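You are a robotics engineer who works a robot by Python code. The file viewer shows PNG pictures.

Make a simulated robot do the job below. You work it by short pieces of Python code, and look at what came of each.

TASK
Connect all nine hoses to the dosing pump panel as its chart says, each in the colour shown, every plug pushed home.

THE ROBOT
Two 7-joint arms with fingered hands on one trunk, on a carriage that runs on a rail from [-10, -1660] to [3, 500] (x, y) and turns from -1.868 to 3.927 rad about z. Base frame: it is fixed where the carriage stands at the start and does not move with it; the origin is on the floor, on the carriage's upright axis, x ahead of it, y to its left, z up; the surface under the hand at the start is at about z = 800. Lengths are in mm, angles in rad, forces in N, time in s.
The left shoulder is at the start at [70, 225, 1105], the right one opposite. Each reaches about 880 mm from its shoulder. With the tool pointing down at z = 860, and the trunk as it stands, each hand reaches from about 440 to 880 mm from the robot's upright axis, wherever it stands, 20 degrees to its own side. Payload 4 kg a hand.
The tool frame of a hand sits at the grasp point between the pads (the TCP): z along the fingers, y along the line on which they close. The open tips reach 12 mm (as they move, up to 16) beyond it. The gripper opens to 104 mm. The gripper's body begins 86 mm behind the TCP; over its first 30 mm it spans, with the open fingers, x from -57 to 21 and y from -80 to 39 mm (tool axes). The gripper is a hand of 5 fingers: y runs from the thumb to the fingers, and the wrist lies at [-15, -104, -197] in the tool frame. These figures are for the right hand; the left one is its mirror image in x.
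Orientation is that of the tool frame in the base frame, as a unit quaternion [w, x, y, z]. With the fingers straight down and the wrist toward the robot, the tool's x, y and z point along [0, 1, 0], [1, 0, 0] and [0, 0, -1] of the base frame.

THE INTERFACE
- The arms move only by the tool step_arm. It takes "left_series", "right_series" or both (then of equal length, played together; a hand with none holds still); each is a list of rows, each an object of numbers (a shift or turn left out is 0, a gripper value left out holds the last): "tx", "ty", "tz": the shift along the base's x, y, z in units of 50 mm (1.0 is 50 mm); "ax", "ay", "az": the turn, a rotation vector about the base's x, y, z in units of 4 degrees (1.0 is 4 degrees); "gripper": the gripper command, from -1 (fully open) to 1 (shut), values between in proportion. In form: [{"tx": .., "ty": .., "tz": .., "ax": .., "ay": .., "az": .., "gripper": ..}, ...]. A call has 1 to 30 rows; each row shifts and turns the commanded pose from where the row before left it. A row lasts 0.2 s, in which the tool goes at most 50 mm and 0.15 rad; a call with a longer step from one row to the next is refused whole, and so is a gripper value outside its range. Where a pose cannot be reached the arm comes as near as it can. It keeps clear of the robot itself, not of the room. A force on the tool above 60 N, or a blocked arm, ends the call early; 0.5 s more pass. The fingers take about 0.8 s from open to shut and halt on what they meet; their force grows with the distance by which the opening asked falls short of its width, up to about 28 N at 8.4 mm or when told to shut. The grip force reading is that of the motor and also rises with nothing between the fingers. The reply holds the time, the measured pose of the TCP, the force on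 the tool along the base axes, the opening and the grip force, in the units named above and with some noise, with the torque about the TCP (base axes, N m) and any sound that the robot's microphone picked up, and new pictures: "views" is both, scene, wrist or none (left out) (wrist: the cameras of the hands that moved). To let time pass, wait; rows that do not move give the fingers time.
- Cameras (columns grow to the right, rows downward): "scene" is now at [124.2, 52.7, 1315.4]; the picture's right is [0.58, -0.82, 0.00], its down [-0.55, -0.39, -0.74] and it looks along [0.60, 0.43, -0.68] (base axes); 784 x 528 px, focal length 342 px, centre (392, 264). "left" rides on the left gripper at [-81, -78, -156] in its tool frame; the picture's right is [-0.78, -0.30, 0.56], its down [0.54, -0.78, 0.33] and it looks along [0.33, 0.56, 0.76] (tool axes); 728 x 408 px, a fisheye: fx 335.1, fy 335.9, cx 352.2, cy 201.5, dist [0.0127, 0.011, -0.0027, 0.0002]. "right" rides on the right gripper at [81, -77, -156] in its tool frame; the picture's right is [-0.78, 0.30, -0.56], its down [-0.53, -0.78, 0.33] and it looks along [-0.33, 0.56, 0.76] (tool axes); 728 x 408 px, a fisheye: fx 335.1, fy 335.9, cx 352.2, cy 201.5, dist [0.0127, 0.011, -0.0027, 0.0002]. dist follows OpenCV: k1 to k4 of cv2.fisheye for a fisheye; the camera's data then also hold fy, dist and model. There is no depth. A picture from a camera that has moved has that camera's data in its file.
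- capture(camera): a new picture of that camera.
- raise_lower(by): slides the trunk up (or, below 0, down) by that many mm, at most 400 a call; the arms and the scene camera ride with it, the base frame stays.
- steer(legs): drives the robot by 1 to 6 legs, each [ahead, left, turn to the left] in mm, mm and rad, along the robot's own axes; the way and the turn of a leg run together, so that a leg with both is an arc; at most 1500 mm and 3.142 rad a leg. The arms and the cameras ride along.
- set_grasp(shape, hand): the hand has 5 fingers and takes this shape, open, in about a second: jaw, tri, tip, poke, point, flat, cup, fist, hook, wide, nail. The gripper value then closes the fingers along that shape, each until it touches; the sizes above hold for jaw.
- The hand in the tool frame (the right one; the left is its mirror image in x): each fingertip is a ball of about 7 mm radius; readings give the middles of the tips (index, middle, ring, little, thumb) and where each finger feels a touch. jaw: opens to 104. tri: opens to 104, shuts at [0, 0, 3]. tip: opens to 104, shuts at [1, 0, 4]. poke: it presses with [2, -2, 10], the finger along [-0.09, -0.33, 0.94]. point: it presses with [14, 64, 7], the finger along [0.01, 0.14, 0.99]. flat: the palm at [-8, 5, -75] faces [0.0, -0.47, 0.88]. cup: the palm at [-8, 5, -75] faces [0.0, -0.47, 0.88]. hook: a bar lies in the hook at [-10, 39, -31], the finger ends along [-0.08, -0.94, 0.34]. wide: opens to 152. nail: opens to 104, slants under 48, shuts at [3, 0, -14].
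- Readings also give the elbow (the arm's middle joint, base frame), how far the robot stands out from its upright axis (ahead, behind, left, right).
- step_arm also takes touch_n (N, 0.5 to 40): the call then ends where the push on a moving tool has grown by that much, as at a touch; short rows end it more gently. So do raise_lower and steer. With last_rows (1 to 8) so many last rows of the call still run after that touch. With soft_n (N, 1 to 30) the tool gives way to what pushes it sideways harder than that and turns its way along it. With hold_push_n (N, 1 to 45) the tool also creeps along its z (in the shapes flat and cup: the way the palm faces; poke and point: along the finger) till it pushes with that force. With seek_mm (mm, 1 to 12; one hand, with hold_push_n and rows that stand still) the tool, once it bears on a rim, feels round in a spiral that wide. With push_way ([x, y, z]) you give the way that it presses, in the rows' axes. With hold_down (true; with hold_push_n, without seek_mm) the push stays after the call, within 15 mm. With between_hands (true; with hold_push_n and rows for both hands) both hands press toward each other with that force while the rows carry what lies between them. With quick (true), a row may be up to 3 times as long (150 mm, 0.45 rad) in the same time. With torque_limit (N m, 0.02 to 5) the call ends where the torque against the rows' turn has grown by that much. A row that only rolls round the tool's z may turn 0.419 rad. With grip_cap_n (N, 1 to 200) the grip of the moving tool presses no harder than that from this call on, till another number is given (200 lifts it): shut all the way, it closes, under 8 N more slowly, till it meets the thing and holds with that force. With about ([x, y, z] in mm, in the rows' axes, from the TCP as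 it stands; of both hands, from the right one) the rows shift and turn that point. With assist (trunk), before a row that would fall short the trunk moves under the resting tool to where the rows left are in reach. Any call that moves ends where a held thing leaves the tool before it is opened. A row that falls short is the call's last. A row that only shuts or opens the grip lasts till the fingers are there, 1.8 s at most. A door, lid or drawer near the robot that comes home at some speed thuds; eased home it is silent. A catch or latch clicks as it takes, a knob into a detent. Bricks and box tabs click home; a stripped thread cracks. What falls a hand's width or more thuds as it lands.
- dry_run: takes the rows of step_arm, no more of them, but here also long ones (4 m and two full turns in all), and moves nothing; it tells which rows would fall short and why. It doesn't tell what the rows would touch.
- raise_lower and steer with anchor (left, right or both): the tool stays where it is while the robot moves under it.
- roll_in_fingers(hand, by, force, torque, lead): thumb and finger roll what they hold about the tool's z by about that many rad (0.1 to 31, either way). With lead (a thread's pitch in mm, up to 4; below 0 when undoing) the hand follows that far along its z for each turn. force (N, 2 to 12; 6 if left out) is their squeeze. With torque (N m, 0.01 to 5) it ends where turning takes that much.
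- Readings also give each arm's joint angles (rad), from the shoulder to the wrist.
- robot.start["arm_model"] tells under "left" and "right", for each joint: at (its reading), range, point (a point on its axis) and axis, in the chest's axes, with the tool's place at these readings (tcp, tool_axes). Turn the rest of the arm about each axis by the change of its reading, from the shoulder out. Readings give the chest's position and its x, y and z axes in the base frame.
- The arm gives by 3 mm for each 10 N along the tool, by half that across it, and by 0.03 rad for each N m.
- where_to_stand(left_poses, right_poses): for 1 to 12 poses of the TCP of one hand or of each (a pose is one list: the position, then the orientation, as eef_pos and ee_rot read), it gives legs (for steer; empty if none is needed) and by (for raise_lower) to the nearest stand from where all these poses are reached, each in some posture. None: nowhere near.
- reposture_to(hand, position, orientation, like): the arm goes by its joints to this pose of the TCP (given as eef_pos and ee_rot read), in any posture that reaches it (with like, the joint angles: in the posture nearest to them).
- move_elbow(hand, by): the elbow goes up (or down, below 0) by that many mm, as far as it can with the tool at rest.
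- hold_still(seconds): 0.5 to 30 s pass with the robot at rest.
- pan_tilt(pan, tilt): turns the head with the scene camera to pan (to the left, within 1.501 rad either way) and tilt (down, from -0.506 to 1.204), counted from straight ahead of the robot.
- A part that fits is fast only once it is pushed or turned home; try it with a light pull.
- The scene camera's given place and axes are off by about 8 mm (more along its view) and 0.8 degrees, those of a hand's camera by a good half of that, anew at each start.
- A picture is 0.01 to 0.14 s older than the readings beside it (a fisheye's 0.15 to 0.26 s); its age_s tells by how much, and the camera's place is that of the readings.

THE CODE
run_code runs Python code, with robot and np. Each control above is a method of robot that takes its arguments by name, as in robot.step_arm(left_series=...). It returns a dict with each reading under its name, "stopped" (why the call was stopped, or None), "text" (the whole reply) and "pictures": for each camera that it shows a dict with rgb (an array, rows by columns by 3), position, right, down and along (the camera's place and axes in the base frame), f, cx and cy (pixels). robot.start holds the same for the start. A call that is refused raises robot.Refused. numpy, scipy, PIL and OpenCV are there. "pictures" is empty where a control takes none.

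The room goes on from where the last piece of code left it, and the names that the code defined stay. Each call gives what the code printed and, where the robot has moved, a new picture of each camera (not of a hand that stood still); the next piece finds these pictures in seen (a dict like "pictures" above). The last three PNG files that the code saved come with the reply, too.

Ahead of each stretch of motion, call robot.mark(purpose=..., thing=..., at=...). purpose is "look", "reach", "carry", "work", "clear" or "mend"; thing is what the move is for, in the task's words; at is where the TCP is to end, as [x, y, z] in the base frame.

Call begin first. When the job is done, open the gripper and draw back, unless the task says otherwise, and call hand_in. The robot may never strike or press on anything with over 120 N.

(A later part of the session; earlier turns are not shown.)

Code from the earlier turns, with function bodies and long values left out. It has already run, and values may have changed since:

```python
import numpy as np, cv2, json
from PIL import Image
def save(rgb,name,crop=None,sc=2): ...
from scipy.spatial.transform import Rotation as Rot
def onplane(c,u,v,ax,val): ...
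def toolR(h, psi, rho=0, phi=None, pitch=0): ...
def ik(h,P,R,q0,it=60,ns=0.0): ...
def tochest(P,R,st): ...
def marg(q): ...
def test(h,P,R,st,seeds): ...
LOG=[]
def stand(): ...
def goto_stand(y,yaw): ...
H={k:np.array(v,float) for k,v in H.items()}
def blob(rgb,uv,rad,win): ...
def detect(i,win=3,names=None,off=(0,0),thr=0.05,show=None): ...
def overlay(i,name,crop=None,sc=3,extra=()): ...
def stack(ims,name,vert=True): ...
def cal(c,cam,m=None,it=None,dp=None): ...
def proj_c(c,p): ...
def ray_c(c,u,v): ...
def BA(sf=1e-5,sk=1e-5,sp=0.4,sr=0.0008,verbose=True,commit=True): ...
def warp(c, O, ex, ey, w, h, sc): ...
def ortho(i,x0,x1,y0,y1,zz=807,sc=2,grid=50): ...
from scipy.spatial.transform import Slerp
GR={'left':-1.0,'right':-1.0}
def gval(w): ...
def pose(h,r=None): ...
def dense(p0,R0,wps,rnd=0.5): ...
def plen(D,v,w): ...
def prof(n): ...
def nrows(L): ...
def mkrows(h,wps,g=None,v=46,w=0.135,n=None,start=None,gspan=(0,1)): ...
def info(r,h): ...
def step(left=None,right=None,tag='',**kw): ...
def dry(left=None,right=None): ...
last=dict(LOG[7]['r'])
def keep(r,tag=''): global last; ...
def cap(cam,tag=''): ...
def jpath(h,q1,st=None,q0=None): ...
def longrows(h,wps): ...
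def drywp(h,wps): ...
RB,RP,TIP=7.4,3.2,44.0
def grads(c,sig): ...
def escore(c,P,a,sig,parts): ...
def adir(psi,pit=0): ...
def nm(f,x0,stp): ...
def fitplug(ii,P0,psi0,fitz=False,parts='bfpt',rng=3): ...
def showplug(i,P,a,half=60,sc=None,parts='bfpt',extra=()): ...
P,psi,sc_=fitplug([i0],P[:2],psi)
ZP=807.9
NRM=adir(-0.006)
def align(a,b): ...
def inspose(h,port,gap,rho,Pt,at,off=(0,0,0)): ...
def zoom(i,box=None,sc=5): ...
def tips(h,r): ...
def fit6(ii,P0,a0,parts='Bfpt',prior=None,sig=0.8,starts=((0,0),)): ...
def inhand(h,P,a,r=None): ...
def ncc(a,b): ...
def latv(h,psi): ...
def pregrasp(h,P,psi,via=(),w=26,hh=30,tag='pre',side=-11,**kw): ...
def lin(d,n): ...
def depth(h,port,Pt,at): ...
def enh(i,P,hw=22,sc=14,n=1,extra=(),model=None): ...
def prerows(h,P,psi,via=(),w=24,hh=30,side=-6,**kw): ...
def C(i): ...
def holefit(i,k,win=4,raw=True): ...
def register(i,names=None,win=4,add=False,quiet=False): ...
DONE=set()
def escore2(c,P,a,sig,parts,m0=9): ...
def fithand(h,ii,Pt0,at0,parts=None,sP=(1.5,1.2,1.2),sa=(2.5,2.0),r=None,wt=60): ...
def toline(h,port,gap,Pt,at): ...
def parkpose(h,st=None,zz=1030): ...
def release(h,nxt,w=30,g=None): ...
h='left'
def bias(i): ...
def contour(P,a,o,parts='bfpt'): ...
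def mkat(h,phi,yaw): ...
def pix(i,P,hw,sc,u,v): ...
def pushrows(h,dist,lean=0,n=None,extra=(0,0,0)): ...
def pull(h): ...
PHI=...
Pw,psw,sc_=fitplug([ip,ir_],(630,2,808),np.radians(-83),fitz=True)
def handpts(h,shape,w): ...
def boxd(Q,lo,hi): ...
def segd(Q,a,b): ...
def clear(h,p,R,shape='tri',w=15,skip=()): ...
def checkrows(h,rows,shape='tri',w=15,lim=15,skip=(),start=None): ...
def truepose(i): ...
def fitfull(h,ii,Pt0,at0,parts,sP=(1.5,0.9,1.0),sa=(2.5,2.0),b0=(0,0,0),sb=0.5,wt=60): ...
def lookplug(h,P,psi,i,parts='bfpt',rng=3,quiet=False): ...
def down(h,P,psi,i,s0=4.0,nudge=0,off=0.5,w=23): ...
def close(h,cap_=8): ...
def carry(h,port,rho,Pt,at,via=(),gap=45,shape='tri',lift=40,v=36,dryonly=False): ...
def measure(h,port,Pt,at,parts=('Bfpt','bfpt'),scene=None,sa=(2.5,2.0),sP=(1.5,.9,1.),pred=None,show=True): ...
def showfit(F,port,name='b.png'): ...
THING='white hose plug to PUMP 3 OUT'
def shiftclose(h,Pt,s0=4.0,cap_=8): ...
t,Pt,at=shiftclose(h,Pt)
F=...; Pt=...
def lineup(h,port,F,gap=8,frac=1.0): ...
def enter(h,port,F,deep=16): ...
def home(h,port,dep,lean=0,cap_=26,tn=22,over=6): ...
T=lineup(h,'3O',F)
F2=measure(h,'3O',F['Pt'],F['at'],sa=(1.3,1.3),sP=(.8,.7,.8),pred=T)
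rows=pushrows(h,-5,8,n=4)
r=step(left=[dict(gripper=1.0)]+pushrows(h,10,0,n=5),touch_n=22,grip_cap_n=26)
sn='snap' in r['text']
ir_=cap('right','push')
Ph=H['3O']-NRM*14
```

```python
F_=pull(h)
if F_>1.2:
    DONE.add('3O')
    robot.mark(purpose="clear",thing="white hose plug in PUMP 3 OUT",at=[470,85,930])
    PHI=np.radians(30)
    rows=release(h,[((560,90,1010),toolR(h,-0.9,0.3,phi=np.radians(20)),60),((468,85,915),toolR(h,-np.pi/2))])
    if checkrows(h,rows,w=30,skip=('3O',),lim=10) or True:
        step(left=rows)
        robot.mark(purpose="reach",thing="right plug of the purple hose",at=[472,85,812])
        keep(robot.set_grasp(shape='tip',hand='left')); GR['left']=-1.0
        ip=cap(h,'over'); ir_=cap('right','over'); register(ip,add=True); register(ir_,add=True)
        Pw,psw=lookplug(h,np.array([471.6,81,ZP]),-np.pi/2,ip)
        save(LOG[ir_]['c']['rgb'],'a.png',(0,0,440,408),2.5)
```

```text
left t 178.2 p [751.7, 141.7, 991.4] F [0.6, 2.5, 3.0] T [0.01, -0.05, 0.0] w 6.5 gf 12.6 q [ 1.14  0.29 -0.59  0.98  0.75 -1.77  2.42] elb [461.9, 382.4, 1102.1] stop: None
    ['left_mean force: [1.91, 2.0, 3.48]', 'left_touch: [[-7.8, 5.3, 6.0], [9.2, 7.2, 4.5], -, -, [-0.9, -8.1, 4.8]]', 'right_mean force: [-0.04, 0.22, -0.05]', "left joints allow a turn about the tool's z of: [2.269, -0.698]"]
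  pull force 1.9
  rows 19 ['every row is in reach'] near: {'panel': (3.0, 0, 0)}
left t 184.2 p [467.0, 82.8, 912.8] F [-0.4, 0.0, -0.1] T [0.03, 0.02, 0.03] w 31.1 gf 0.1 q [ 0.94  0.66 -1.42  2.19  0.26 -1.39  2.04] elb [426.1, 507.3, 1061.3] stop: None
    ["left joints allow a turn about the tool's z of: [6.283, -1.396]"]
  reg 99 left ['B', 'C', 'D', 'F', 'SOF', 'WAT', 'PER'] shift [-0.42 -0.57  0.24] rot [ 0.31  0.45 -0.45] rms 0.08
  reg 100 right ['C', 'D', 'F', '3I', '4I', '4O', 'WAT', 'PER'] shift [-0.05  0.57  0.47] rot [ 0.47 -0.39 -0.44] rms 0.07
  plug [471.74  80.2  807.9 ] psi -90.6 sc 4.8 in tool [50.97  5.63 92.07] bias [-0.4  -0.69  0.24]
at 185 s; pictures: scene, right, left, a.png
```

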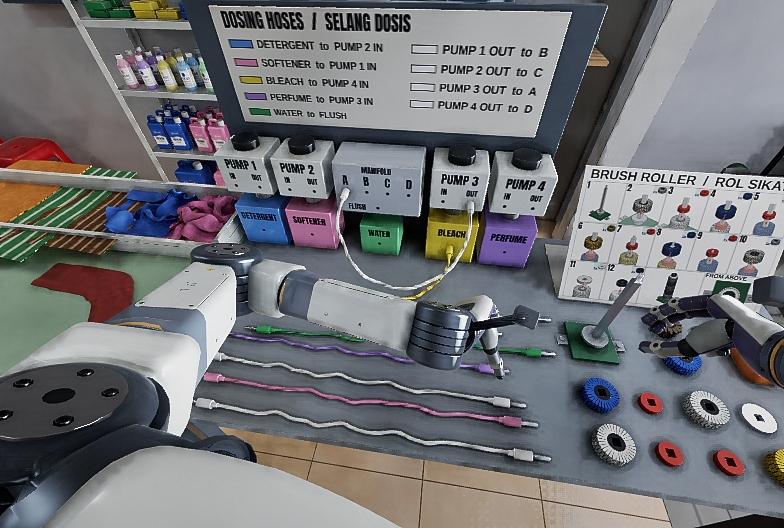

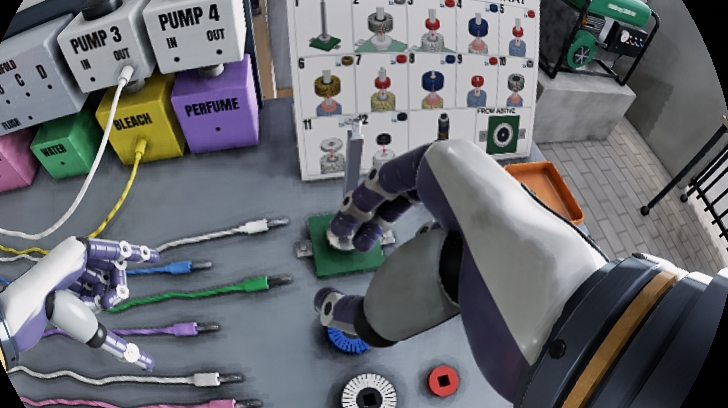

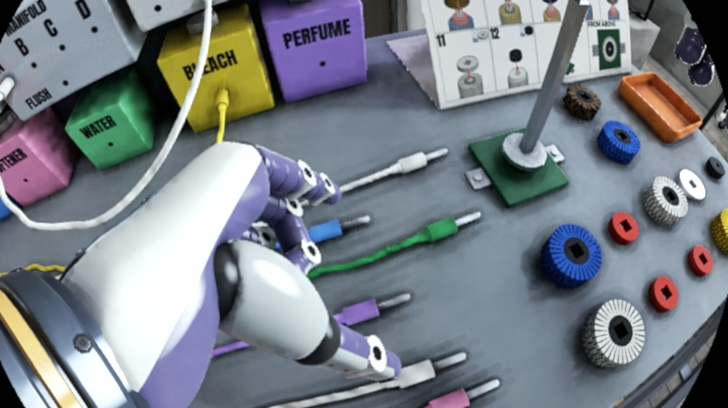

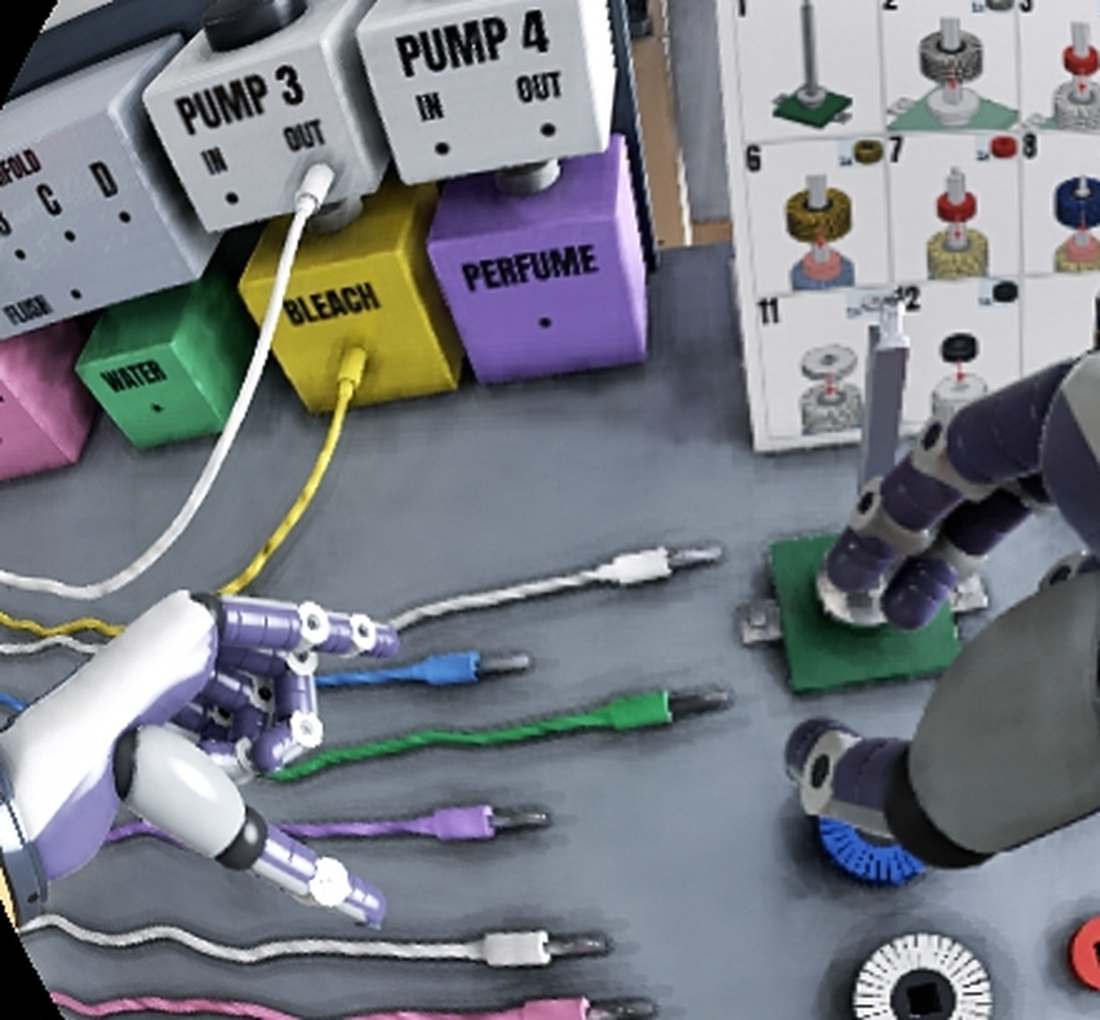

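```python
THING='purple hose plug to PERFUME'
def shiftclose(h,Pt,s0=4.0,cap_=8,tol=1.3):
    p,R=pose(h); sg=1 if h=='right' else -1; at0=mkat(h,np.degrees(PHI),0); a=R@at0; s_=Pt@at0; ds=s_-s0; d=a*ds*(abs(ds)>tol)+R[:,1]*np.clip(Pt[1]+0.5,-2,2)*(abs(Pt[1]+.5)>2.5); d[2]=0
    rows=lin(d,2) if np.linalg.norm(d)>0.5 else []
    if rows: step(**{h:rows})
    r=step(**{h:[dict(gripper=1.0)]},grip_cap_n=cap_); i=cap(h,'shut'); register(i,win=6,quiet=True); p,R=truepose(i)
    P0=p+a*(s_-d@a)-R[:,1]*.5
    P,psi,sc_=fitplug([i],P0[:2],np.arctan2(a[1],a[0]),parts='Bfpt',rng=1.5); Pt=R.T@(P-p); at=R.T@adir(psi); print('  held',Pt,at,'s %.1f sc %.1f'%(Pt@at0,sc_))
    return r.get(h+'_touch'),Pt,at
rl=prerows(h,Pw,psw,w=23,hh=28,side=-9)
if checkrows(h,rl,'tip',w=60):
    step(left=rl); ip=cap(h,'pre'); Pw,psw=lookplug(h,Pw,psw,ip)
    i0=down(h,Pw,psw,ip,s0=5.5); Pw,psw=lookplug(h,Pw,psw,i0); p,R=truepose(i0)
    t,Pt,at=shiftclose(h,R.T@(Pw-p),4.5,13,tol=2.2)
    if t and t[0] and t[4]:
        at0=mkat(h,30,0); Pt=np.array([0,-0.8,4.9])+at0*(Pt@at0-4.9*at0[2]); at=mkat(h,27.5,-2.5)
        if carry(h,'PER',0.45,Pt,at,via=[((570,35,872),toolR(h,-0.75,0.22),70)],gap=25,shape='tip',lift=35,v=40):
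            F=measure(h,'PER',Pt,at,parts=('Bfpt','bfpt'),sa=(4,3))
```

```text
rows 4 ['every row is in reach'] near: {}
left t 186.6 p [463.5, 83.0, 839.0] F [-0.5, -0.2, 0.2] T [-0.02, 0.04, 0.02] w 25.1 gf 5.1 q [ 0.83  0.65 -1.5   2.06  0.09 -1.24  2.09] elb [406.5, 512.7, 1034.3] stop: None
    ["left joints allow a turn about the tool's z of: [6.109, -1.571]"]
  plug [471.71  80.38 807.9 ] psi -90.3 sc 5.4 in tool [13.62  8.02 27.93] bias [ 0.05 -0.36 -0.15]
left t 187.8 p [471.3, 86.7, 816.0] F [0.1, -0.2, 0.9] T [0.0, 0.02, 0.02] w 20.9 gf 0.1 q [ 0.79  0.65 -1.5   2.    0.06 -1.18  2.1 ] elb [400.6, 512.8, 1026.0] stop: None
    ["left joints allow a turn about the tool's z of: [6.109, -1.745]"]
left t 189.1 p [472.5, 86.4, 812.1] F [0.4, -0.5, -0.5] T [0.0, 0.01, 0.04] w 21.4 gf 0.0 q [ 0.8   0.65 -1.51  1.99  0.06 -1.17  2.11] elb [403.4, 513.2, 1029.2] stop: stopped in row 4 (left hand): the force on the tool changed by as much as was asked; the commanded pose now lies on the row's line, as far along as the tool got
    ['left_touch: [[5.1, 18.5, 12.3], -, -, -, [5.5, -21.0, 11.4]]', "left joints allow a turn about the tool's z of: [6.109, -1.745]", "stopped in row 4 (left hand): the force on the tool changed by as much as was asked; the commanded pose now lies on the row's line, as far along as the tool got"]
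  plug [471.43  80.66 807.9 ] psi -90.4 sc 5.7 in tool [-2.77 -0.96  7.48] bias [-0.06  0.4   0.89]
left t 190.6 p [472.6, 86.4, 812.2] F [-0.3, 0.8, 0.2] T [0.01, 0.02, -0.01] w 10.8 gf 6.5 q [ 0.8   0.65 -1.51  1.99  0.06 -1.17  2.11] elb [403.4, 513.2, 1029.2] stop: None
    ['left_mean force: [-0.19, -0.05, 0.45]', 'left_touch: [[-0.4, 6.7, 4.1], -, -, -, [0.0, -6.9, 3.3]]', 'right_mean force: [-0.16, 0.02, 0.15]', "left joints allow a turn about the tool's z of: [6.109, -1.745]"]
  held [-2.95 -0.46  7.73] [-0.87 -0.04  0.5 ] s 6.4 sc 5.5
  at home: {'panel': (0.0, 20)}
['left hand would fall short: row 5 (row 5: the arm is stretched; short by 6.0 mm and 0.0 rad; the last pose is in reach with the trunk moved by -50.0 mm; with assist the robot looks for a place from which the rows are in reach)']
  rows 15 ['every row is in reach'] near: {}
left t 194.1 p [693.1, 33.6, 854.4] F [-0.4, 0.2, 0.0] T [0.01, -0.02, 0.0] w 12.5 gf 10.3 q [ 1.05 -0.04 -0.98  0.8   0.36 -1.61  2.87] elb [417.7, 277.7, 1065.2] stop: None
    ['left_touch: [[-0.2, 6.9, 5.3], -, -, -, [0.3, -6.8, 3.7]]', "left joints allow a turn about the tool's z of: [6.283, -0.524]"]
  reg 104 left ['4I', '4O', 'PER'] shift [-0.96  1.28 -0.73] rot [-0.76 -0.13 -0.82] rms 0.13
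  fit [-4.06 -1.42  7.78 27.31 -5.35  0.09 -0.74 -0.11] alts [(13.5, [-0.4, 6.3, 0.4]), (16.4, [-0.8, 6.8, 0.2])] sc [0.4 0.4]
  tip-hole [-25.15  -2.1   -1.17] axis err deg [-2.69  1.05]
at 195 s; pictures: scene, left, b.png
```

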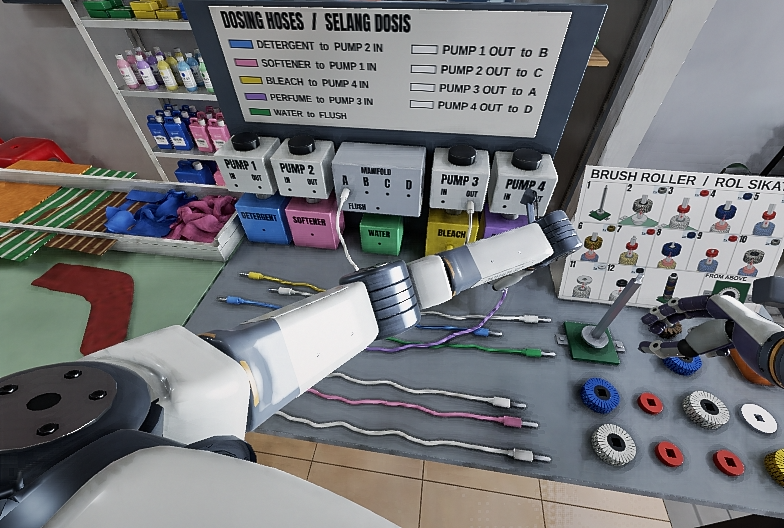

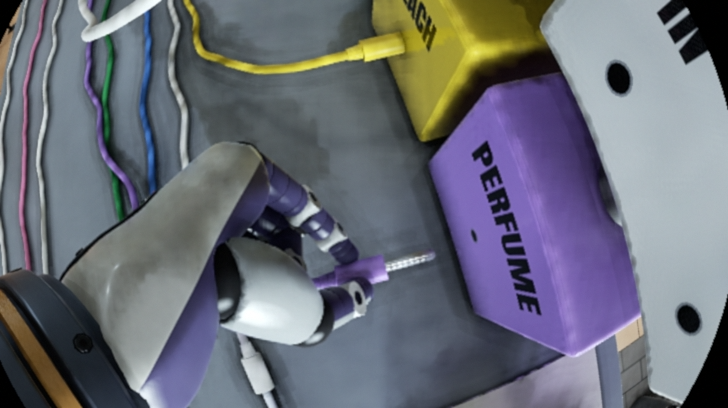

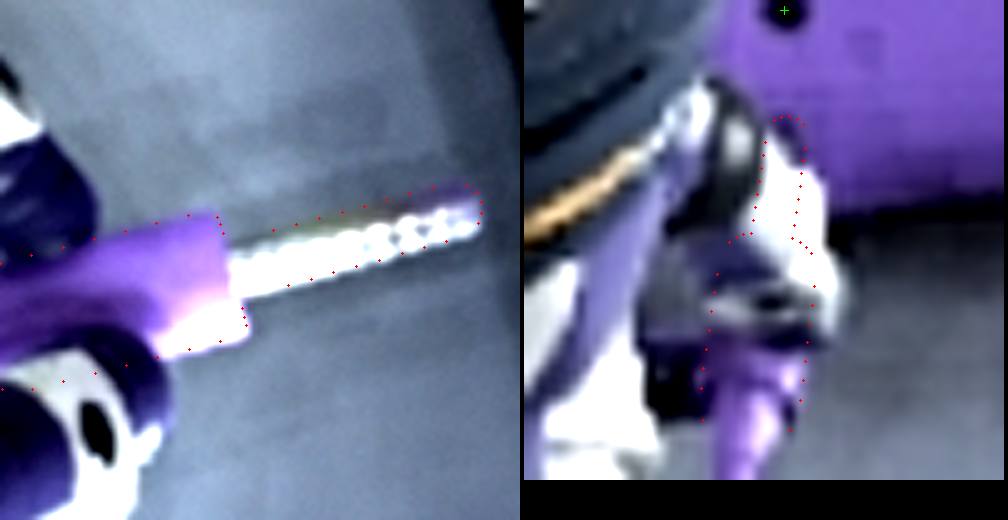

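```python
T=lineup(h,'PER',F,gap=8); F2=measure(h,'PER',F['Pt'],F['at'],parts=('Bfpt','rt'),sa=(1.8,1.8),sP=(.8,.7,.8),pred=T)
if np.abs(F2['d'][1:]).max()<3.5:
    dep=enter(h,'PER',F2)
    if dep>5:
        rows=pushrows(h,30-dep+6,7); print(dry(left=rows)['text'].split('\n')[0])
```

```text
left t 195.8 p [693.0, 33.6, 854.6] F [-0.3, 0.5, 0.4] T [0.01, -0.03, -0.02] w 0.0 gf 12.9 q [ 1.05 -0.04 -0.98  0.8   0.36 -1.61  2.87] elb [413.7, 274.4, 1064.6] stop: stopped in row 1 (left hand): the held thing left the tool; the commanded pose is now the measured one
    ["left joints allow a turn about the tool's z of: [6.283, -0.524]", 'stopped in row 1 (left hand): the held thing left the tool; the commanded pose is now the measured one']
  reg 106 left ['4I', '4O', 'PER'] shift [-1.41  0.97 -0.46] rot [-1.01  0.14 -0.4 ] rms 0.08
  fit [-3.85 -2.65  8.63 26.27 -5.06  0.2  -0.66 -0.02] alts [(0.0, [0.0, -0.0, 0.0]), (0.0, [-0.0, -0.0, 0.0])] sc [0.06 0.19]
  tip-hole [-25.27  -2.91  -0.11] axis err deg [-1.52  1.98]
left t 199.8 p [735.5, 37.8, 855.1] F [-0.6, 0.5, 0.3] T [-0.02, 0.02, 0.02] w 0.0 gf 13.3 q [ 1.23 -0.1  -1.3   0.44  0.71 -1.39  2.83] elb [425.4, 244.5, 1115.6] stop: None
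    ["left joints allow a turn about the tool's z of: [2.793, -0.175]"]
  depth 17.2
every row is in reach
at 200 s; pictures: scene, left, b.png
```

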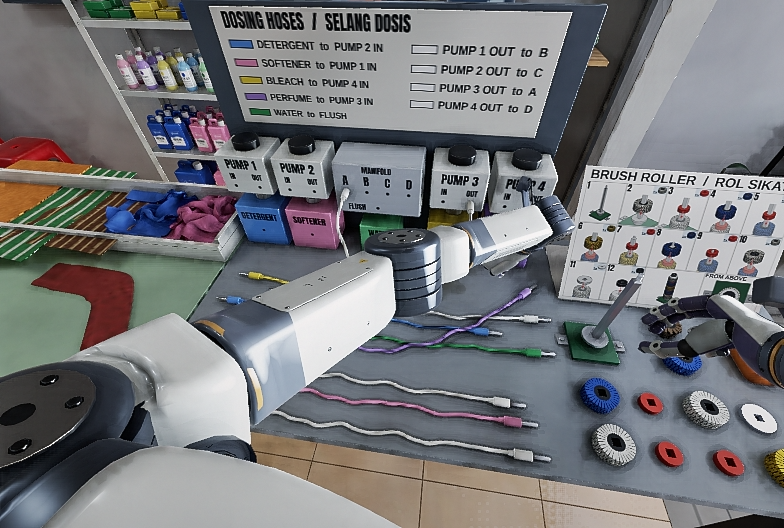

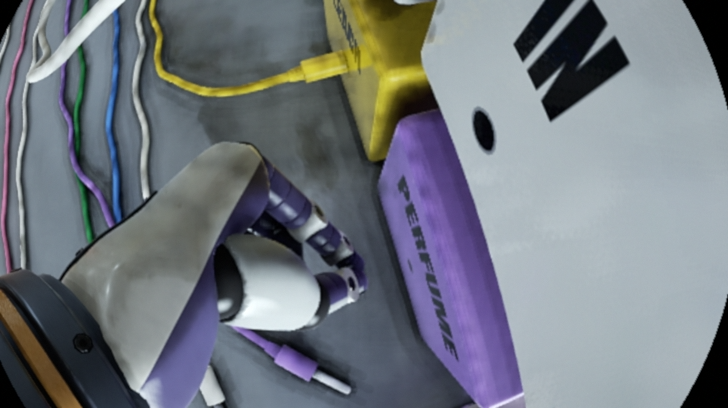

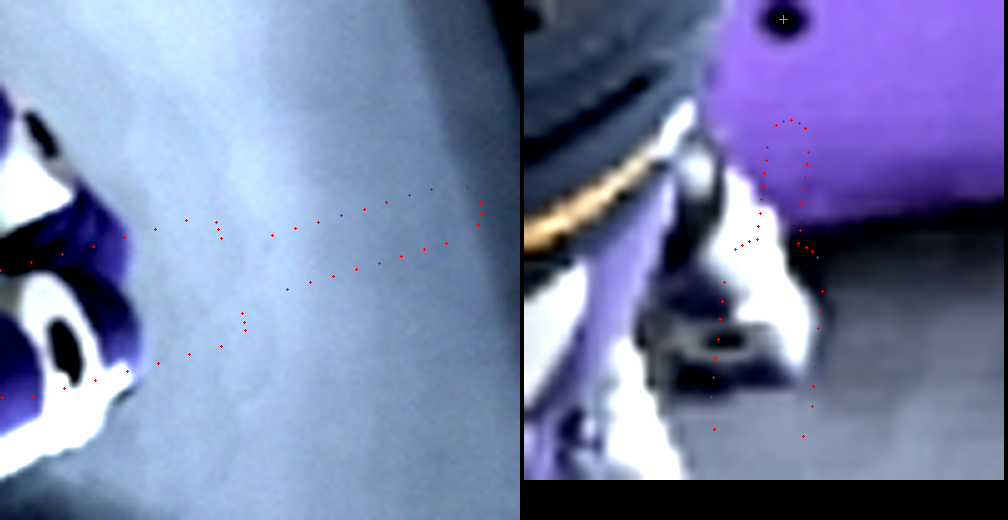

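```python
_step=step
class Lost(Exception): pass
def step(left=None,right=None,tag='',**kw):
    r=_step(left=left,right=right,tag=tag,**kw)
    if r['stopped'] and 'left the tool' in r['stopped']: raise Lost(r['stopped'])
    return r
ip=cap(h,'drop4'); register(ip,win=7)
a_=onplane(C(ip),296,362,2,ZP); b_=onplane(C(ip),350,391,2,ZP); psw=np.arctan2(*(b_-a_)[[1,0]]); print(a_,b_,np.degrees(psw))
Pw,psw=lookplug(h,a_,psw,ip)
robot.mark(purpose="mend",thing="dropped purple hose plug",at=[float(Pw[0]),float(Pw[1]),812])
Rg=toolR(h,psw); T=np.array([Pw[0],Pw[1],ZP+32])-adir(psw)*4-9*latv(h,psw); p,R=pose(h); GR[h]=1.0
rl=mkrows(h,[(p+[-35,-8,3],Slerp([0,1],Rot.from_matrix([R,Rg]))(0.35).as_matrix(),25),(T,Rg)],g=gval(23),gspan=(0,.6))
if checkrows(h,rl,'tip',w=23):
    step(left=rl); ip=cap(h,'pre'); Pw,psw=lookplug(h,Pw,psw,ip)
    Image.fromarray(showplug(ip,Pw,adir(psw))).save('a.png')
```

```text
reg 108 left ['PER'] shift [-3.77  0.58 -0.61] rot [-0.15 -1.12  0.24] rms 0.10
[678.31 -17.15 807.9 ] [708.75 -48.91 807.9 ] -46.213801263746596
  no holes in 108
  plug [681.8  -18.44 807.9 ] psi -45.7 sc 5.7 in tool [ 79.5  -27.87  34.32] bias [ 0.  0. -0.]
  rows 9 ['every row is in reach'] near: {}
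left t 201.9 p [672.4, -22.7, 841.0] F [-0.5, -1.0, -0.4] T [0.02, 0.03, 0.0] w 24.6 gf 0.1 q [ 1.18 -0.   -1.63  0.93  0.45 -1.36  2.5 ] elb [430.5, 278.8, 1094.9] stop: None
    ["left joints allow a turn about the tool's z of: [3.316, -0.698]"]
  plug [678.12 -17.19 807.9 ] psi -45.9 sc 5.8 in tool [16.3   6.87 29.41] bias [0.5  1.12 0.54]
at 202 s; pictures: scene, left, a.png
```

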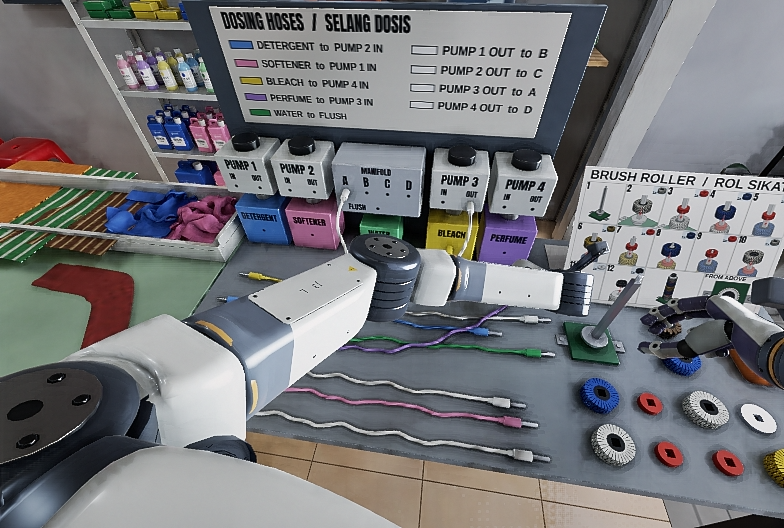

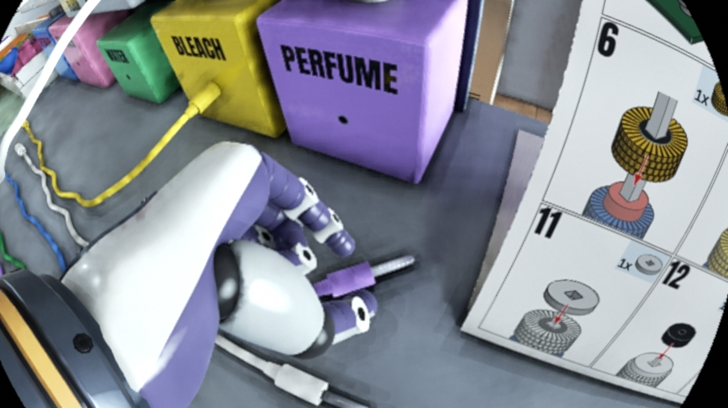

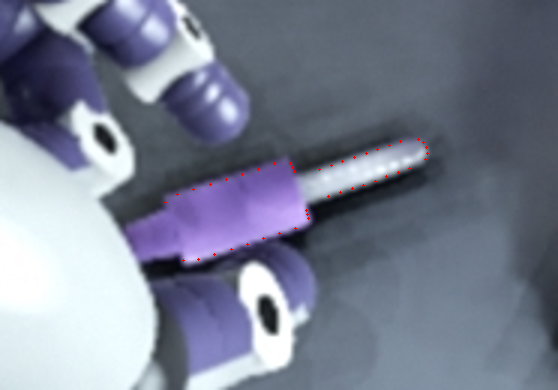

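```python
def enter2(h,port,F,deep=16,frac=1.0):
    g=-F['d']@NRM; D=Rot.from_rotvec(Rot.from_matrix(align(F['a'],NRM)).as_rotvec()*frac).as_matrix(); R2=D@F['R']; g2=max(4.5,g*0.5)
    T=H[port]-NRM*g2-R2@(F['Pt']+F['at']*TIP)
    robot.mark(purpose="work",thing=THING.replace(' to ',' into '),at=[float(x) for x in T+NRM*(g2+30)])
    rows=mkrows(h,[(T,R2)],v=6,w=0.07,start=(F['p'],F['R']))
    p0,_=pose(h); r=step(**{h:rows+lin(NRM*(g2+deep),int((g2+deep)/3))},touch_n=3.5)
    dep=(pose(h)[0]-p0-(T-F['p']))@NRM-g2; print('  depth %.1f'%dep); return dep
def good(F,lim=6):
    p,R=F['p'],F['R']; s_=escore2(C(F['ii'][0]),F['P']-F['b'],F['a'],.8,'Bfpt'); return s_>0.27 and np.abs(F['d'][1:]).max()<lim
Ri=toolR(h,0.05,0.7); drywp(h,[((678,-13,812),toolR(h,psw)),((705,33,855),Ri),((750,33,855),toolR(h,0.05,.7,phi=np.radians(33))),((758,33,855),toolR(h,0.05,.7,phi=np.radians(36)))])
i0=down(h,Pw,psw,ip,s0=4.5); Pw,psw=lookplug(h,Pw,psw,i0); p,R=truepose(i0)
t,Pt,at=shiftclose(h,R.T@(Pw-p),4.0,8,tol=2.2)
if t and t[0] and t[4]:
    at0=mkat(h,30,0); Pt=np.array([0,-0.8,5.0])+at0*(Pt@at0-5*at0[2]); at=mkat(h,26,-4)
    if carry(h,'PER',0.7,Pt,at,gap=15,shape='tip',lift=22,v=30):
        F=measure(h,'PER',Pt,at,parts=('Bfpt','rqt'),sa=(4,3))
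        if good(F): dep=enter2(h,'PER',F)
```

```text
['every row is in reach']
left t 203.1 p [675.3, -14.6, 815.3] F [0.8, -0.3, -0.5] T [-0.01, 0.0, 0.0] w 24.6 gf 0.1 q [ 1.14 -0.   -1.64  0.89  0.41 -1.31  2.52] elb [427.1, 280.7, 1083.4] stop: None
    ["left joints allow a turn about the tool's z of: [1.92, -0.698]"]
left t 204.4 p [675.0, -15.6, 812.5] F [0.4, 0.5, 2.3] T [-0.06, -0.01, 0.01] w 22.3 gf 0.1 q [ 1.13 -0.01 -1.64  0.89  0.41 -1.31  2.52] elb [426.6, 276.8, 1082.3] stop: stopped in row 4 (left hand): the force on the tool changed by as much as was asked; the commanded pose now lies on the row's line, as far along as the tool got
    ['left_touch: [-, -, -, -, [6.2, -21.3, 12.3]]', "left joints allow a turn about the tool's z of: [1.92, -0.698]", "stopped in row 4 (left hand): the force on the tool changed by as much as was asked; the commanded pose now lies on the row's line, as far along as the tool got"]
  plug [679.06 -16.8  807.9 ] psi -45.6 sc 5.5 in tool [-1.67  1.96  6.66] bias [-0.7   0.83  0.32]
left t 205.5 p [676.2, -13.9, 811.8] F [-0.7, -0.1, 1.2] T [-0.02, 0.04, 0.02] w 11.4 gf 4.1 q [ 1.13 -0.01 -1.64  0.88  0.41 -1.3   2.52] elb [423.6, 278.5, 1081.7] stop: None
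    ['left_mean force: [-0.32, -0.05, 1.41]', 'left_touch: [[-0.5, 7.6, 4.6], -, -, -, [1.5, -8.6, 5.0]]', 'right_mean force: [-0.07, -0.07, 0.1]', "left joints allow a turn about the tool's z of: [1.92, -0.698]"]
  held [-2.56 -1.14  7.07] [-0.87 -0.02  0.5 ] s 5.8 sc 5.8
  at home: {'panel': (-8.0, 20)}
['every row is in reach']
  rows 11 ['every row is in reach'] near: {}
left t 208.2 p [703.1, 33.4, 854.7] F [-0.4, -0.1, 0.0] T [0.02, -0.03, -0.02] w 10.8 gf 3.9 q [ 1.09  0.15 -1.16  0.95  0.71 -1.41  2.99] elb [440.4, 332.8, 1072.7] stop: None
    ['left_touch: [[-0.2, 8.1, 4.2], -, -, -, [-1.5, -7.5, 5.1]]', "left joints allow a turn about the tool's z of: [2.967, -1.047]"]
  reg 112 left ['PER'] shift [-2.75 -1.21 -0.45] rot [-0.53 -0.72  0.26] rms 0.08
  fit [-4.01 -0.69  5.78 35.26 -6.53  0.33 -0.12  0.3 ] alts [(0.0, [0.0, 0.0, -0.0]), (0.0, [0.0, -0.0, -0.0])] sc [0.4  0.55]
  tip-hole [-18.52  -7.57  -3.49] axis err deg [-8.22 -5.39]
at 209 s; pictures: scene, left, b.png
```

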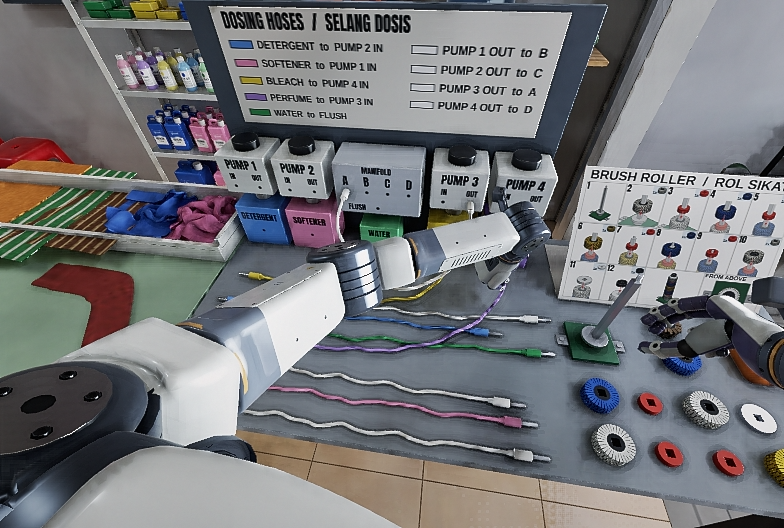

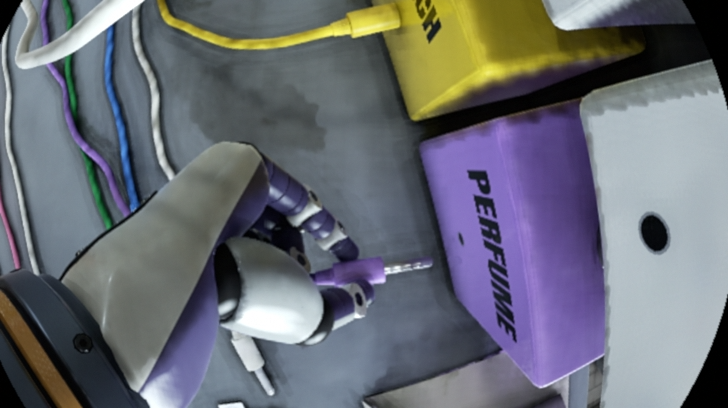

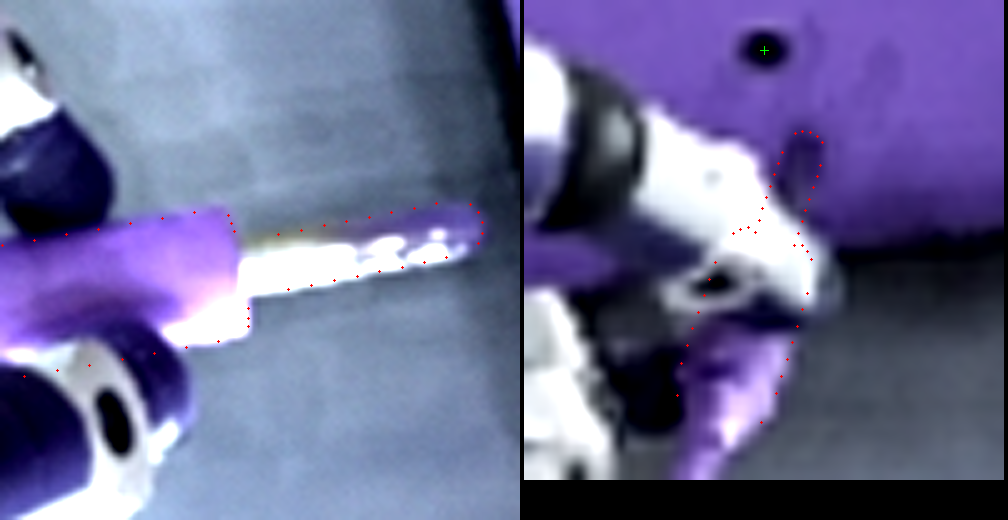

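```python
import inspect
print({k:v for k,v in last.items() if k not in('text','pictures') and 'right' not in k})
port='PER'
for frac in (1.0,0.6):
  for drho in (0,0.15,-0.15):
    D=Rot.from_rotvec(Rot.from_matrix(align(F['a'],NRM)).as_rotvec()*frac).as_matrix(); R2=Rot.from_rotvec(NRM*drho).as_matrix()@D@F['R']
    T=H[port]-NRM*8-R2@(F['Pt']+F['at']*TIP)
    print(frac,drho,T, {k:x for k,x in clear(h,T+NRM*40,R2,'tip').items() if x[0]<15})
    drywp(h,[(T,R2),(T+NRM*44,R2)])
```

```text
{'stopped': None, 'time': 208.2, 'left_eef_pos': [703.1, 33.4, 854.7], 'left_ee_rot': [0.198, -0.103, 0.919, -0.326], 'left_ft_force': [-0.4, -0.1, 0.0], 'left_wrist_torque': [0.02, -0.03, -0.02], 'left_gripper_width': 10.8, 'left_finger_force': 3.9, 'left_shape': 'tip', 'left_fingertips': [[-0.9, 13.3, 3.3], [7.7, -2.3, -55.1], [24.8, -6.7, -62.1], [35.5, -7.9, -66.5], [-0.2, -13.0, 3.2]], 'left_joint angles': [1.089, 0.148, -1.157, 0.955, 0.712, -1.41, 2.991], 'left_elbow': [440.4, 332.8, 1072.7], 'trunk travel left (down, up)': [-721.0, 219.0], 'robot x, y, heading': [4.0, 220.1, -0.36], 'stands out': [838.0, 290.0, 513.0, 2016.0], 'chest position': [0.7, 219.6, 1225.3], 'chest axes': [[0.9375, -0.3479, -0.0001], [0.3479, 0.9375, 0.0001], [0.0001, -0.0002, 1.0]], 'head pan, tilt': [0.501, 0.799], 'taken': '', "left joints allow a turn about the tool's z of": [2.967, -1.047], 'stopped in row 4 (left hand)': "the force on the tool changed by as much as was asked; the commanded pose now lies on the row's line, as far along as the tool got", 'left_mean force': [-0.32, -0.05, 1.41], 'left_touch': [[-0.2, 8.1, 4.2], None, None, None, [-1.5, -7.5, 5.1]], 'heard': 'snap', 'stopped in row 17 (left hand)': 'the held thing left the tool; the commanded pose is now the measured one', 'stopped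 in row 3 (left hand)': "the force on the tool changed by as much as was asked; the commanded pose now lies on the row's line, as far along as the tool got", 'stopped in row 9 (left hand)': "the force on the tool changed by as much as was asked; the commanded pose now lies on the row's line, as far along as the tool got", 'stopped in row 8 (left hand)': "the force on the tool changed by as much as was asked; the commanded pose now lies on the row's line, as far along as the tool got", 'stopped in row 10 (left hand)': "the force on the tool changed by as much as was asked; the commanded pose now lies on the row's line, as far along as the tool got", 'stopped in row 1 (left hand)': 'the held thing left the tool; the commanded pose is now the measured one'}
1.0 0 [709.84  32.41 853.31] {'panel': (8.0, 8)}
['every row is in reach']
1.0 0.15 [709.84  32.12 853.52] {'panel': (8.0, 8)}
['every row is in reach']
1.0 -0.15 [709.84  32.67 853.06] {'panel': (8.0, 8)}
['every row is in reach']
0.6 0 [710.14  35.33 855.22] {'panel': (6.0, 20)}
['every row is in reach']
0.6 0.15 [710.13  34.71 855.84] {'panel': (6.0, 20)}
['every row is in reach']
0.6 -0.15 [710.14  35.84 854.52] {'panel': (6.0, 20)}
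['every row is in reach']
at 212 s; pictures: scene, left
```

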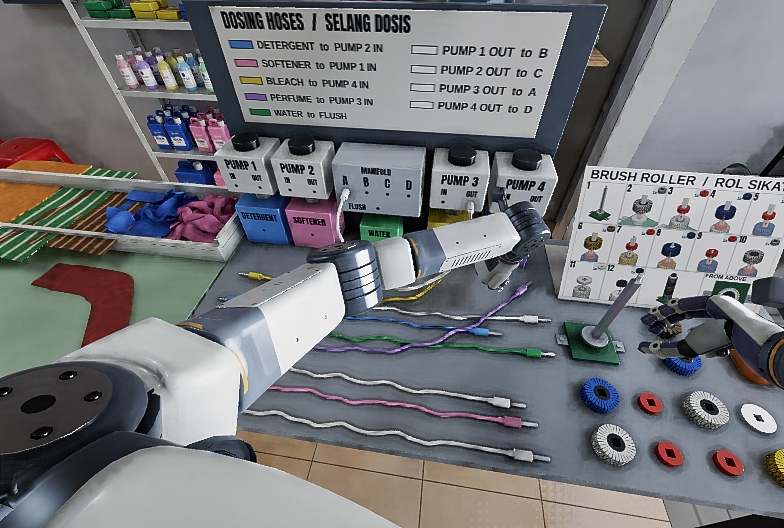

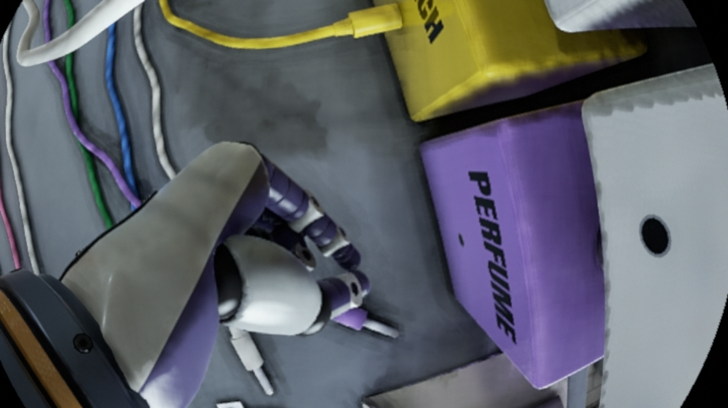

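```python
r=robot.hold_still(seconds=0.5); keep(r); print(r['text'])
i1=cap('left','chk'); i2=cap('right','chk'); i3=cap('scene','chk')
from PIL import Image
Image.fromarray(C(i2)['rgb']).save('a.png')
```

```text
time: 212.9
left_eef_pos: [703.1, 33.7, 854.9]
left_ee_rot: [0.199, -0.106, 0.918, -0.325]
left_ft_force: [0.3, -0.1, 0.8]
left_mean force: [0.37, -0.2, 0.19]
left_wrist_torque: [0.0, 0.02, 0.0]
left_gripper_width: 0.0
left_finger_force: 7.7
left_shape: tip
left_fingertips: [[-2.3, 6.2, 3.4], [7.4, -3.6, -48.9], [25.2, -6.7, -58.4], [35.6, -8.6, -64.4], [-0.1, -4.6, 2.7]]
left_joint angles: [1.089, 0.147, -1.155, 0.953, 0.709, -1.412, 2.998]
left_elbow: [440.8, 330.7, 1077.2]
right_eef_pos: [434.3, -101.2, 1027.1]
right_ee_rot: [-0.14, 0.828, 0.487, 0.241]
right_ft_force: [0.1, 0.4, 0.5]
right_mean force: [-0.08, 0.06, 0.04]
right_wrist_torque: [-0.02, 0.0, 0.0]
right_gripper_width: 31.4
right_finger_force: 0.0
right_shape: tri
right_fingertips: [[9.1, 22.0, 4.6], [-9.2, 21.9, 3.7], [-25.2, -6.4, -55.8], [-36.5, -7.9, -62.4], [-0.7, -22.5, 2.5]]
right_joint angles: [0.719, 0.958, -0.7, 2.218, 0.846, -1.201, 1.349]
right_elbow: [33.9, -320.7, 1081.0]
trunk travel left (down, up): [-721.0, 219.0]
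robot x, y, heading: [4.0, 220.1, -0.36]
stands out: [838.0, 290.0, 513.0, 2016.0]
chest position: [0.7, 219.8, 1225.3]
chest axes: [[0.9375, -0.3479, 0.0], [0.3479, 0.9375, 0.0], [0.0, 0.0, 1.0]]
head pan, tilt: [0.501, 0.799]
at 213 s; pictures: scene, a.png
```

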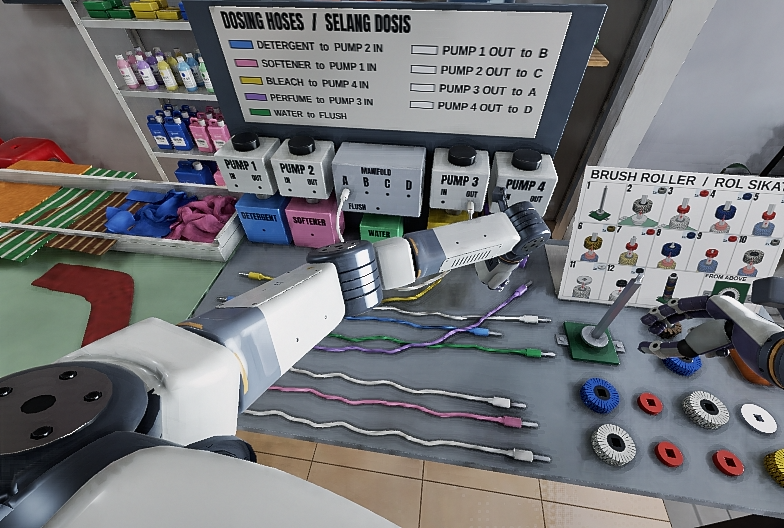

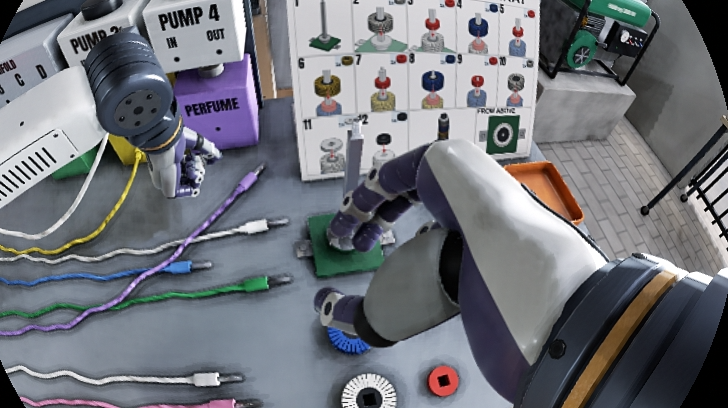

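```python
register(i1,win=7); register(i2,win=2.5); register(i3,win=2.5)
Pa=onplane(C(i1),(350,319),ZP); Pb=onplane(C(i1),(394,333),ZP); print(Pa,Pb)
psi=np.arctan2(*(Pb-Pa)[[1,0]]); P,psi,sc_=fitplug([i1],(Pb-adir(psi)*42)[:2],psi,parts='Bfpt',rng=4.5); print(P,np.degrees(psi),sc_)
stack([showplug(i1,P,adir(psi)),showplug(i2,P,adir(psi))],'a.png',vert=False)
prev=None
for k,e in enumerate(LOG):
    r=e['r']
    for hh in('left','right'):
        if r.get(hh+'_shape')=='tip' and 1<r.get(hh+'_gripper_width',0)<16:
            key=(r['time'],hh)
            if key!=prev: print(k,hh,r['time'],r[hh+'_gripper_width'],r[hh+'_finger_force'],r[hh+'_eef_pos'],r[hh+'_fingertips'][0],r[hh+'_fingertips'][4],r.get(hh+'_touch'))
            prev=key
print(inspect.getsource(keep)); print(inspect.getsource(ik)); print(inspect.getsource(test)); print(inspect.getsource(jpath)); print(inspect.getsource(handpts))
```

```text
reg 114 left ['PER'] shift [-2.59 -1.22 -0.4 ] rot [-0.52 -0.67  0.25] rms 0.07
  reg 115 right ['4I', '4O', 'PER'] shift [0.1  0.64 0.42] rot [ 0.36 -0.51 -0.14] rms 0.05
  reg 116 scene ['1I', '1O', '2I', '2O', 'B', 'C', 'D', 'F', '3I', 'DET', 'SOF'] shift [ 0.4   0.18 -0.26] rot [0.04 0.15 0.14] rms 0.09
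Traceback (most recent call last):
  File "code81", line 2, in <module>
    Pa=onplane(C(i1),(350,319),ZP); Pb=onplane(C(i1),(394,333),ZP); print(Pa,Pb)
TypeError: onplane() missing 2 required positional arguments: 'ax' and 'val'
at 213 s; pictures: none, as the robot has not moved
```

```python
def onz(i,u,v,z=ZP): return onplane(C(i),u,v,2,z)
Pa=onz(i1,350,319); Pb=onz(i1,394,333); print(Pa,Pb)
psi=np.arctan2(*(Pb-Pa)[[1,0]]); P,psi,sc_=fitplug([i1],(Pb-adir(psi)*42)[:2],psi,parts='Bfpt',rng=4.5); print(P,np.degrees(psi),sc_)
stack([showplug(i1,P,adir(psi)),showplug(i2,P,adir(psi))],'a.png',vert=False)
prev=None
for k,e in enumerate(LOG):
    r=e['r']
    for hh in('left','right'):
        if r.get(hh+'_shape')=='tip' and 1<r.get(hh+'_gripper_width',0)<16:
            key=(r['time'],hh)
            if key!=prev: print(k,hh,r['time'],r[hh+'_gripper_width'],r[hh+'_finger_force'],r[hh+'_eef_pos'],r[hh+'_fingertips'][0],r[hh+'_fingertips'][4],r.get(hh+'_touch'))
            prev=key
```

```text
[689.86 -16.63 807.9 ] [717.6  -37.97 807.9 ]
[687.27 -10.93 807.9 ] -41.79153564900641 5.033452780154867
14 left 24.0 8.6 13.2 [715.4, 112.6, 812.1] [-0.8, 9.5, 3.9] [0.6, -13.0, 3.0] [[-0.6, 6.6, 3.3], None, None, None, [0.2, -8.1, 4.2]]
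26 right 48.0 10.5 7.0 [690.5, 463.9, 811.6] [1.1, 10.5, 4.1] [1.1, -13.9, 2.9] [[0.7, 5.8, 4.0], None, None, None, [-1.2, -9.7, 6.5]]
27 right 49.8 9.2 3.0 [692.0, 464.6, 841.5] [1.1, 12.3, 4.0] [0.4, -13.6, 2.3] [[-0.4, 5.1, 4.8], None, None, None, [0.1, -7.8, 5.5]]
29 right 51.3 9.1 3.0 [692.1, 464.5, 841.4] [1.1, 12.3, 4.0] [0.8, -14.3, 3.2] [[0.2, 7.2, 5.0], None, None, None, [0.1, -7.9, 4.9]]
30 right 52.1 8.8 5.6 [692.1, 464.5, 841.4] [1.1, 12.3, 4.0] [1.6, -13.1, 2.9] [[0.4, 7.2, 5.2], None, None, None, [0.2, -7.9, 5.0]]
31 right 53.2 8.8 5.8 [692.1, 464.6, 841.4] [1.1, 12.3, 4.0] [1.6, -13.1, 2.9] [[0.3, 7.7, 4.6], None, None, None, [0.0, -8.3, 4.7]]
32 right 55.5 9.1 5.6 [680.6, 440.2, 934.2] [2.6, 11.7, 3.9] [1.6, -13.1, 2.9] [[0.9, 5.8, 5.1], None, None, None, [0.8, -8.4, 4.9]]
80 left 138.8 10.4 5.9 [653.6, 47.4, 811.6] [-1.1, 12.0, 4.7] [-0.4, -12.4, 3.3] [[-0.2, 6.5, 5.4], None, None, None, [-0.2, -8.7, 4.1]]
81 left 142.3 11.0 6.8 [696.2, 166.5, 854.2] [-1.1, 12.0, 4.7] [0.1, -13.0, 2.3] [[-0.3, 7.3, 4.9], None, None, None, [-0.2, -6.7, 3.9]]
83 left 143.3 11.0 6.0 [714.0, 168.9, 854.9] [-1.1, 12.0, 4.7] [-1.4, -12.6, 1.7] [[0.2, 6.8, 5.3], None, None, None, [-0.5, -6.8, 4.0]]
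85 left 148.1 8.7 27.9 [744.0, 169.3, 853.0] [-0.6, 9.8, 3.1] [0.0, -12.4, 2.0] [[-0.2, 6.2, 3.6], None, None, None, [1.4, -6.1, 4.1]]
86 left 150.2 9.1 28.2 [757.6, 167.7, 855.8] [-0.6, 9.8, 3.1] [5.4, -10.7, 2.5] [[0.3, 6.9, 4.5], None, None, None, [5.2, -6.9, 2.9]]
87 left 151.6 8.1 27.6 [754.4, 168.7, 856.7] [-2.1, 9.1, 3.3] [1.9, -10.8, 2.3] [[0.3, 6.1, 3.5], None, None, None, [3.3, -6.1, 3.6]]
103 left 190.6 10.8 6.5 [472.6, 86.4, 812.2] [-1.0, 11.6, 3.9] [-0.4, -13.3, 2.4] [[-0.4, 6.7, 4.1], None, None, None, [0.0, -6.9, 3.3]]
104 left 194.1 12.5 10.3 [693.1, 33.6, 854.4] [-1.0, 10.9, 2.6] [-1.7, -10.7, 1.6] [[-0.2, 6.9, 5.3], None, None, None, [0.3, -6.8, 3.7]]
111 left 205.5 11.4 4.1 [676.2, -13.9, 811.8] [-1.2, 11.9, 4.1] [-1.4, -12.0, 3.1] [[-0.5, 7.6, 4.6], None, None, None, [1.5, -8.6, 5.0]]
112 left 208.2 10.8 3.9 [703.1, 33.4, 854.7] [-0.9, 13.3, 3.3] [-0.2, -13.0, 3.2] [[-0.2, 8.1, 4.2], None, None, None, [-1.5, -7.5, 5.1]]
at 213 s; pictures: a.png
```

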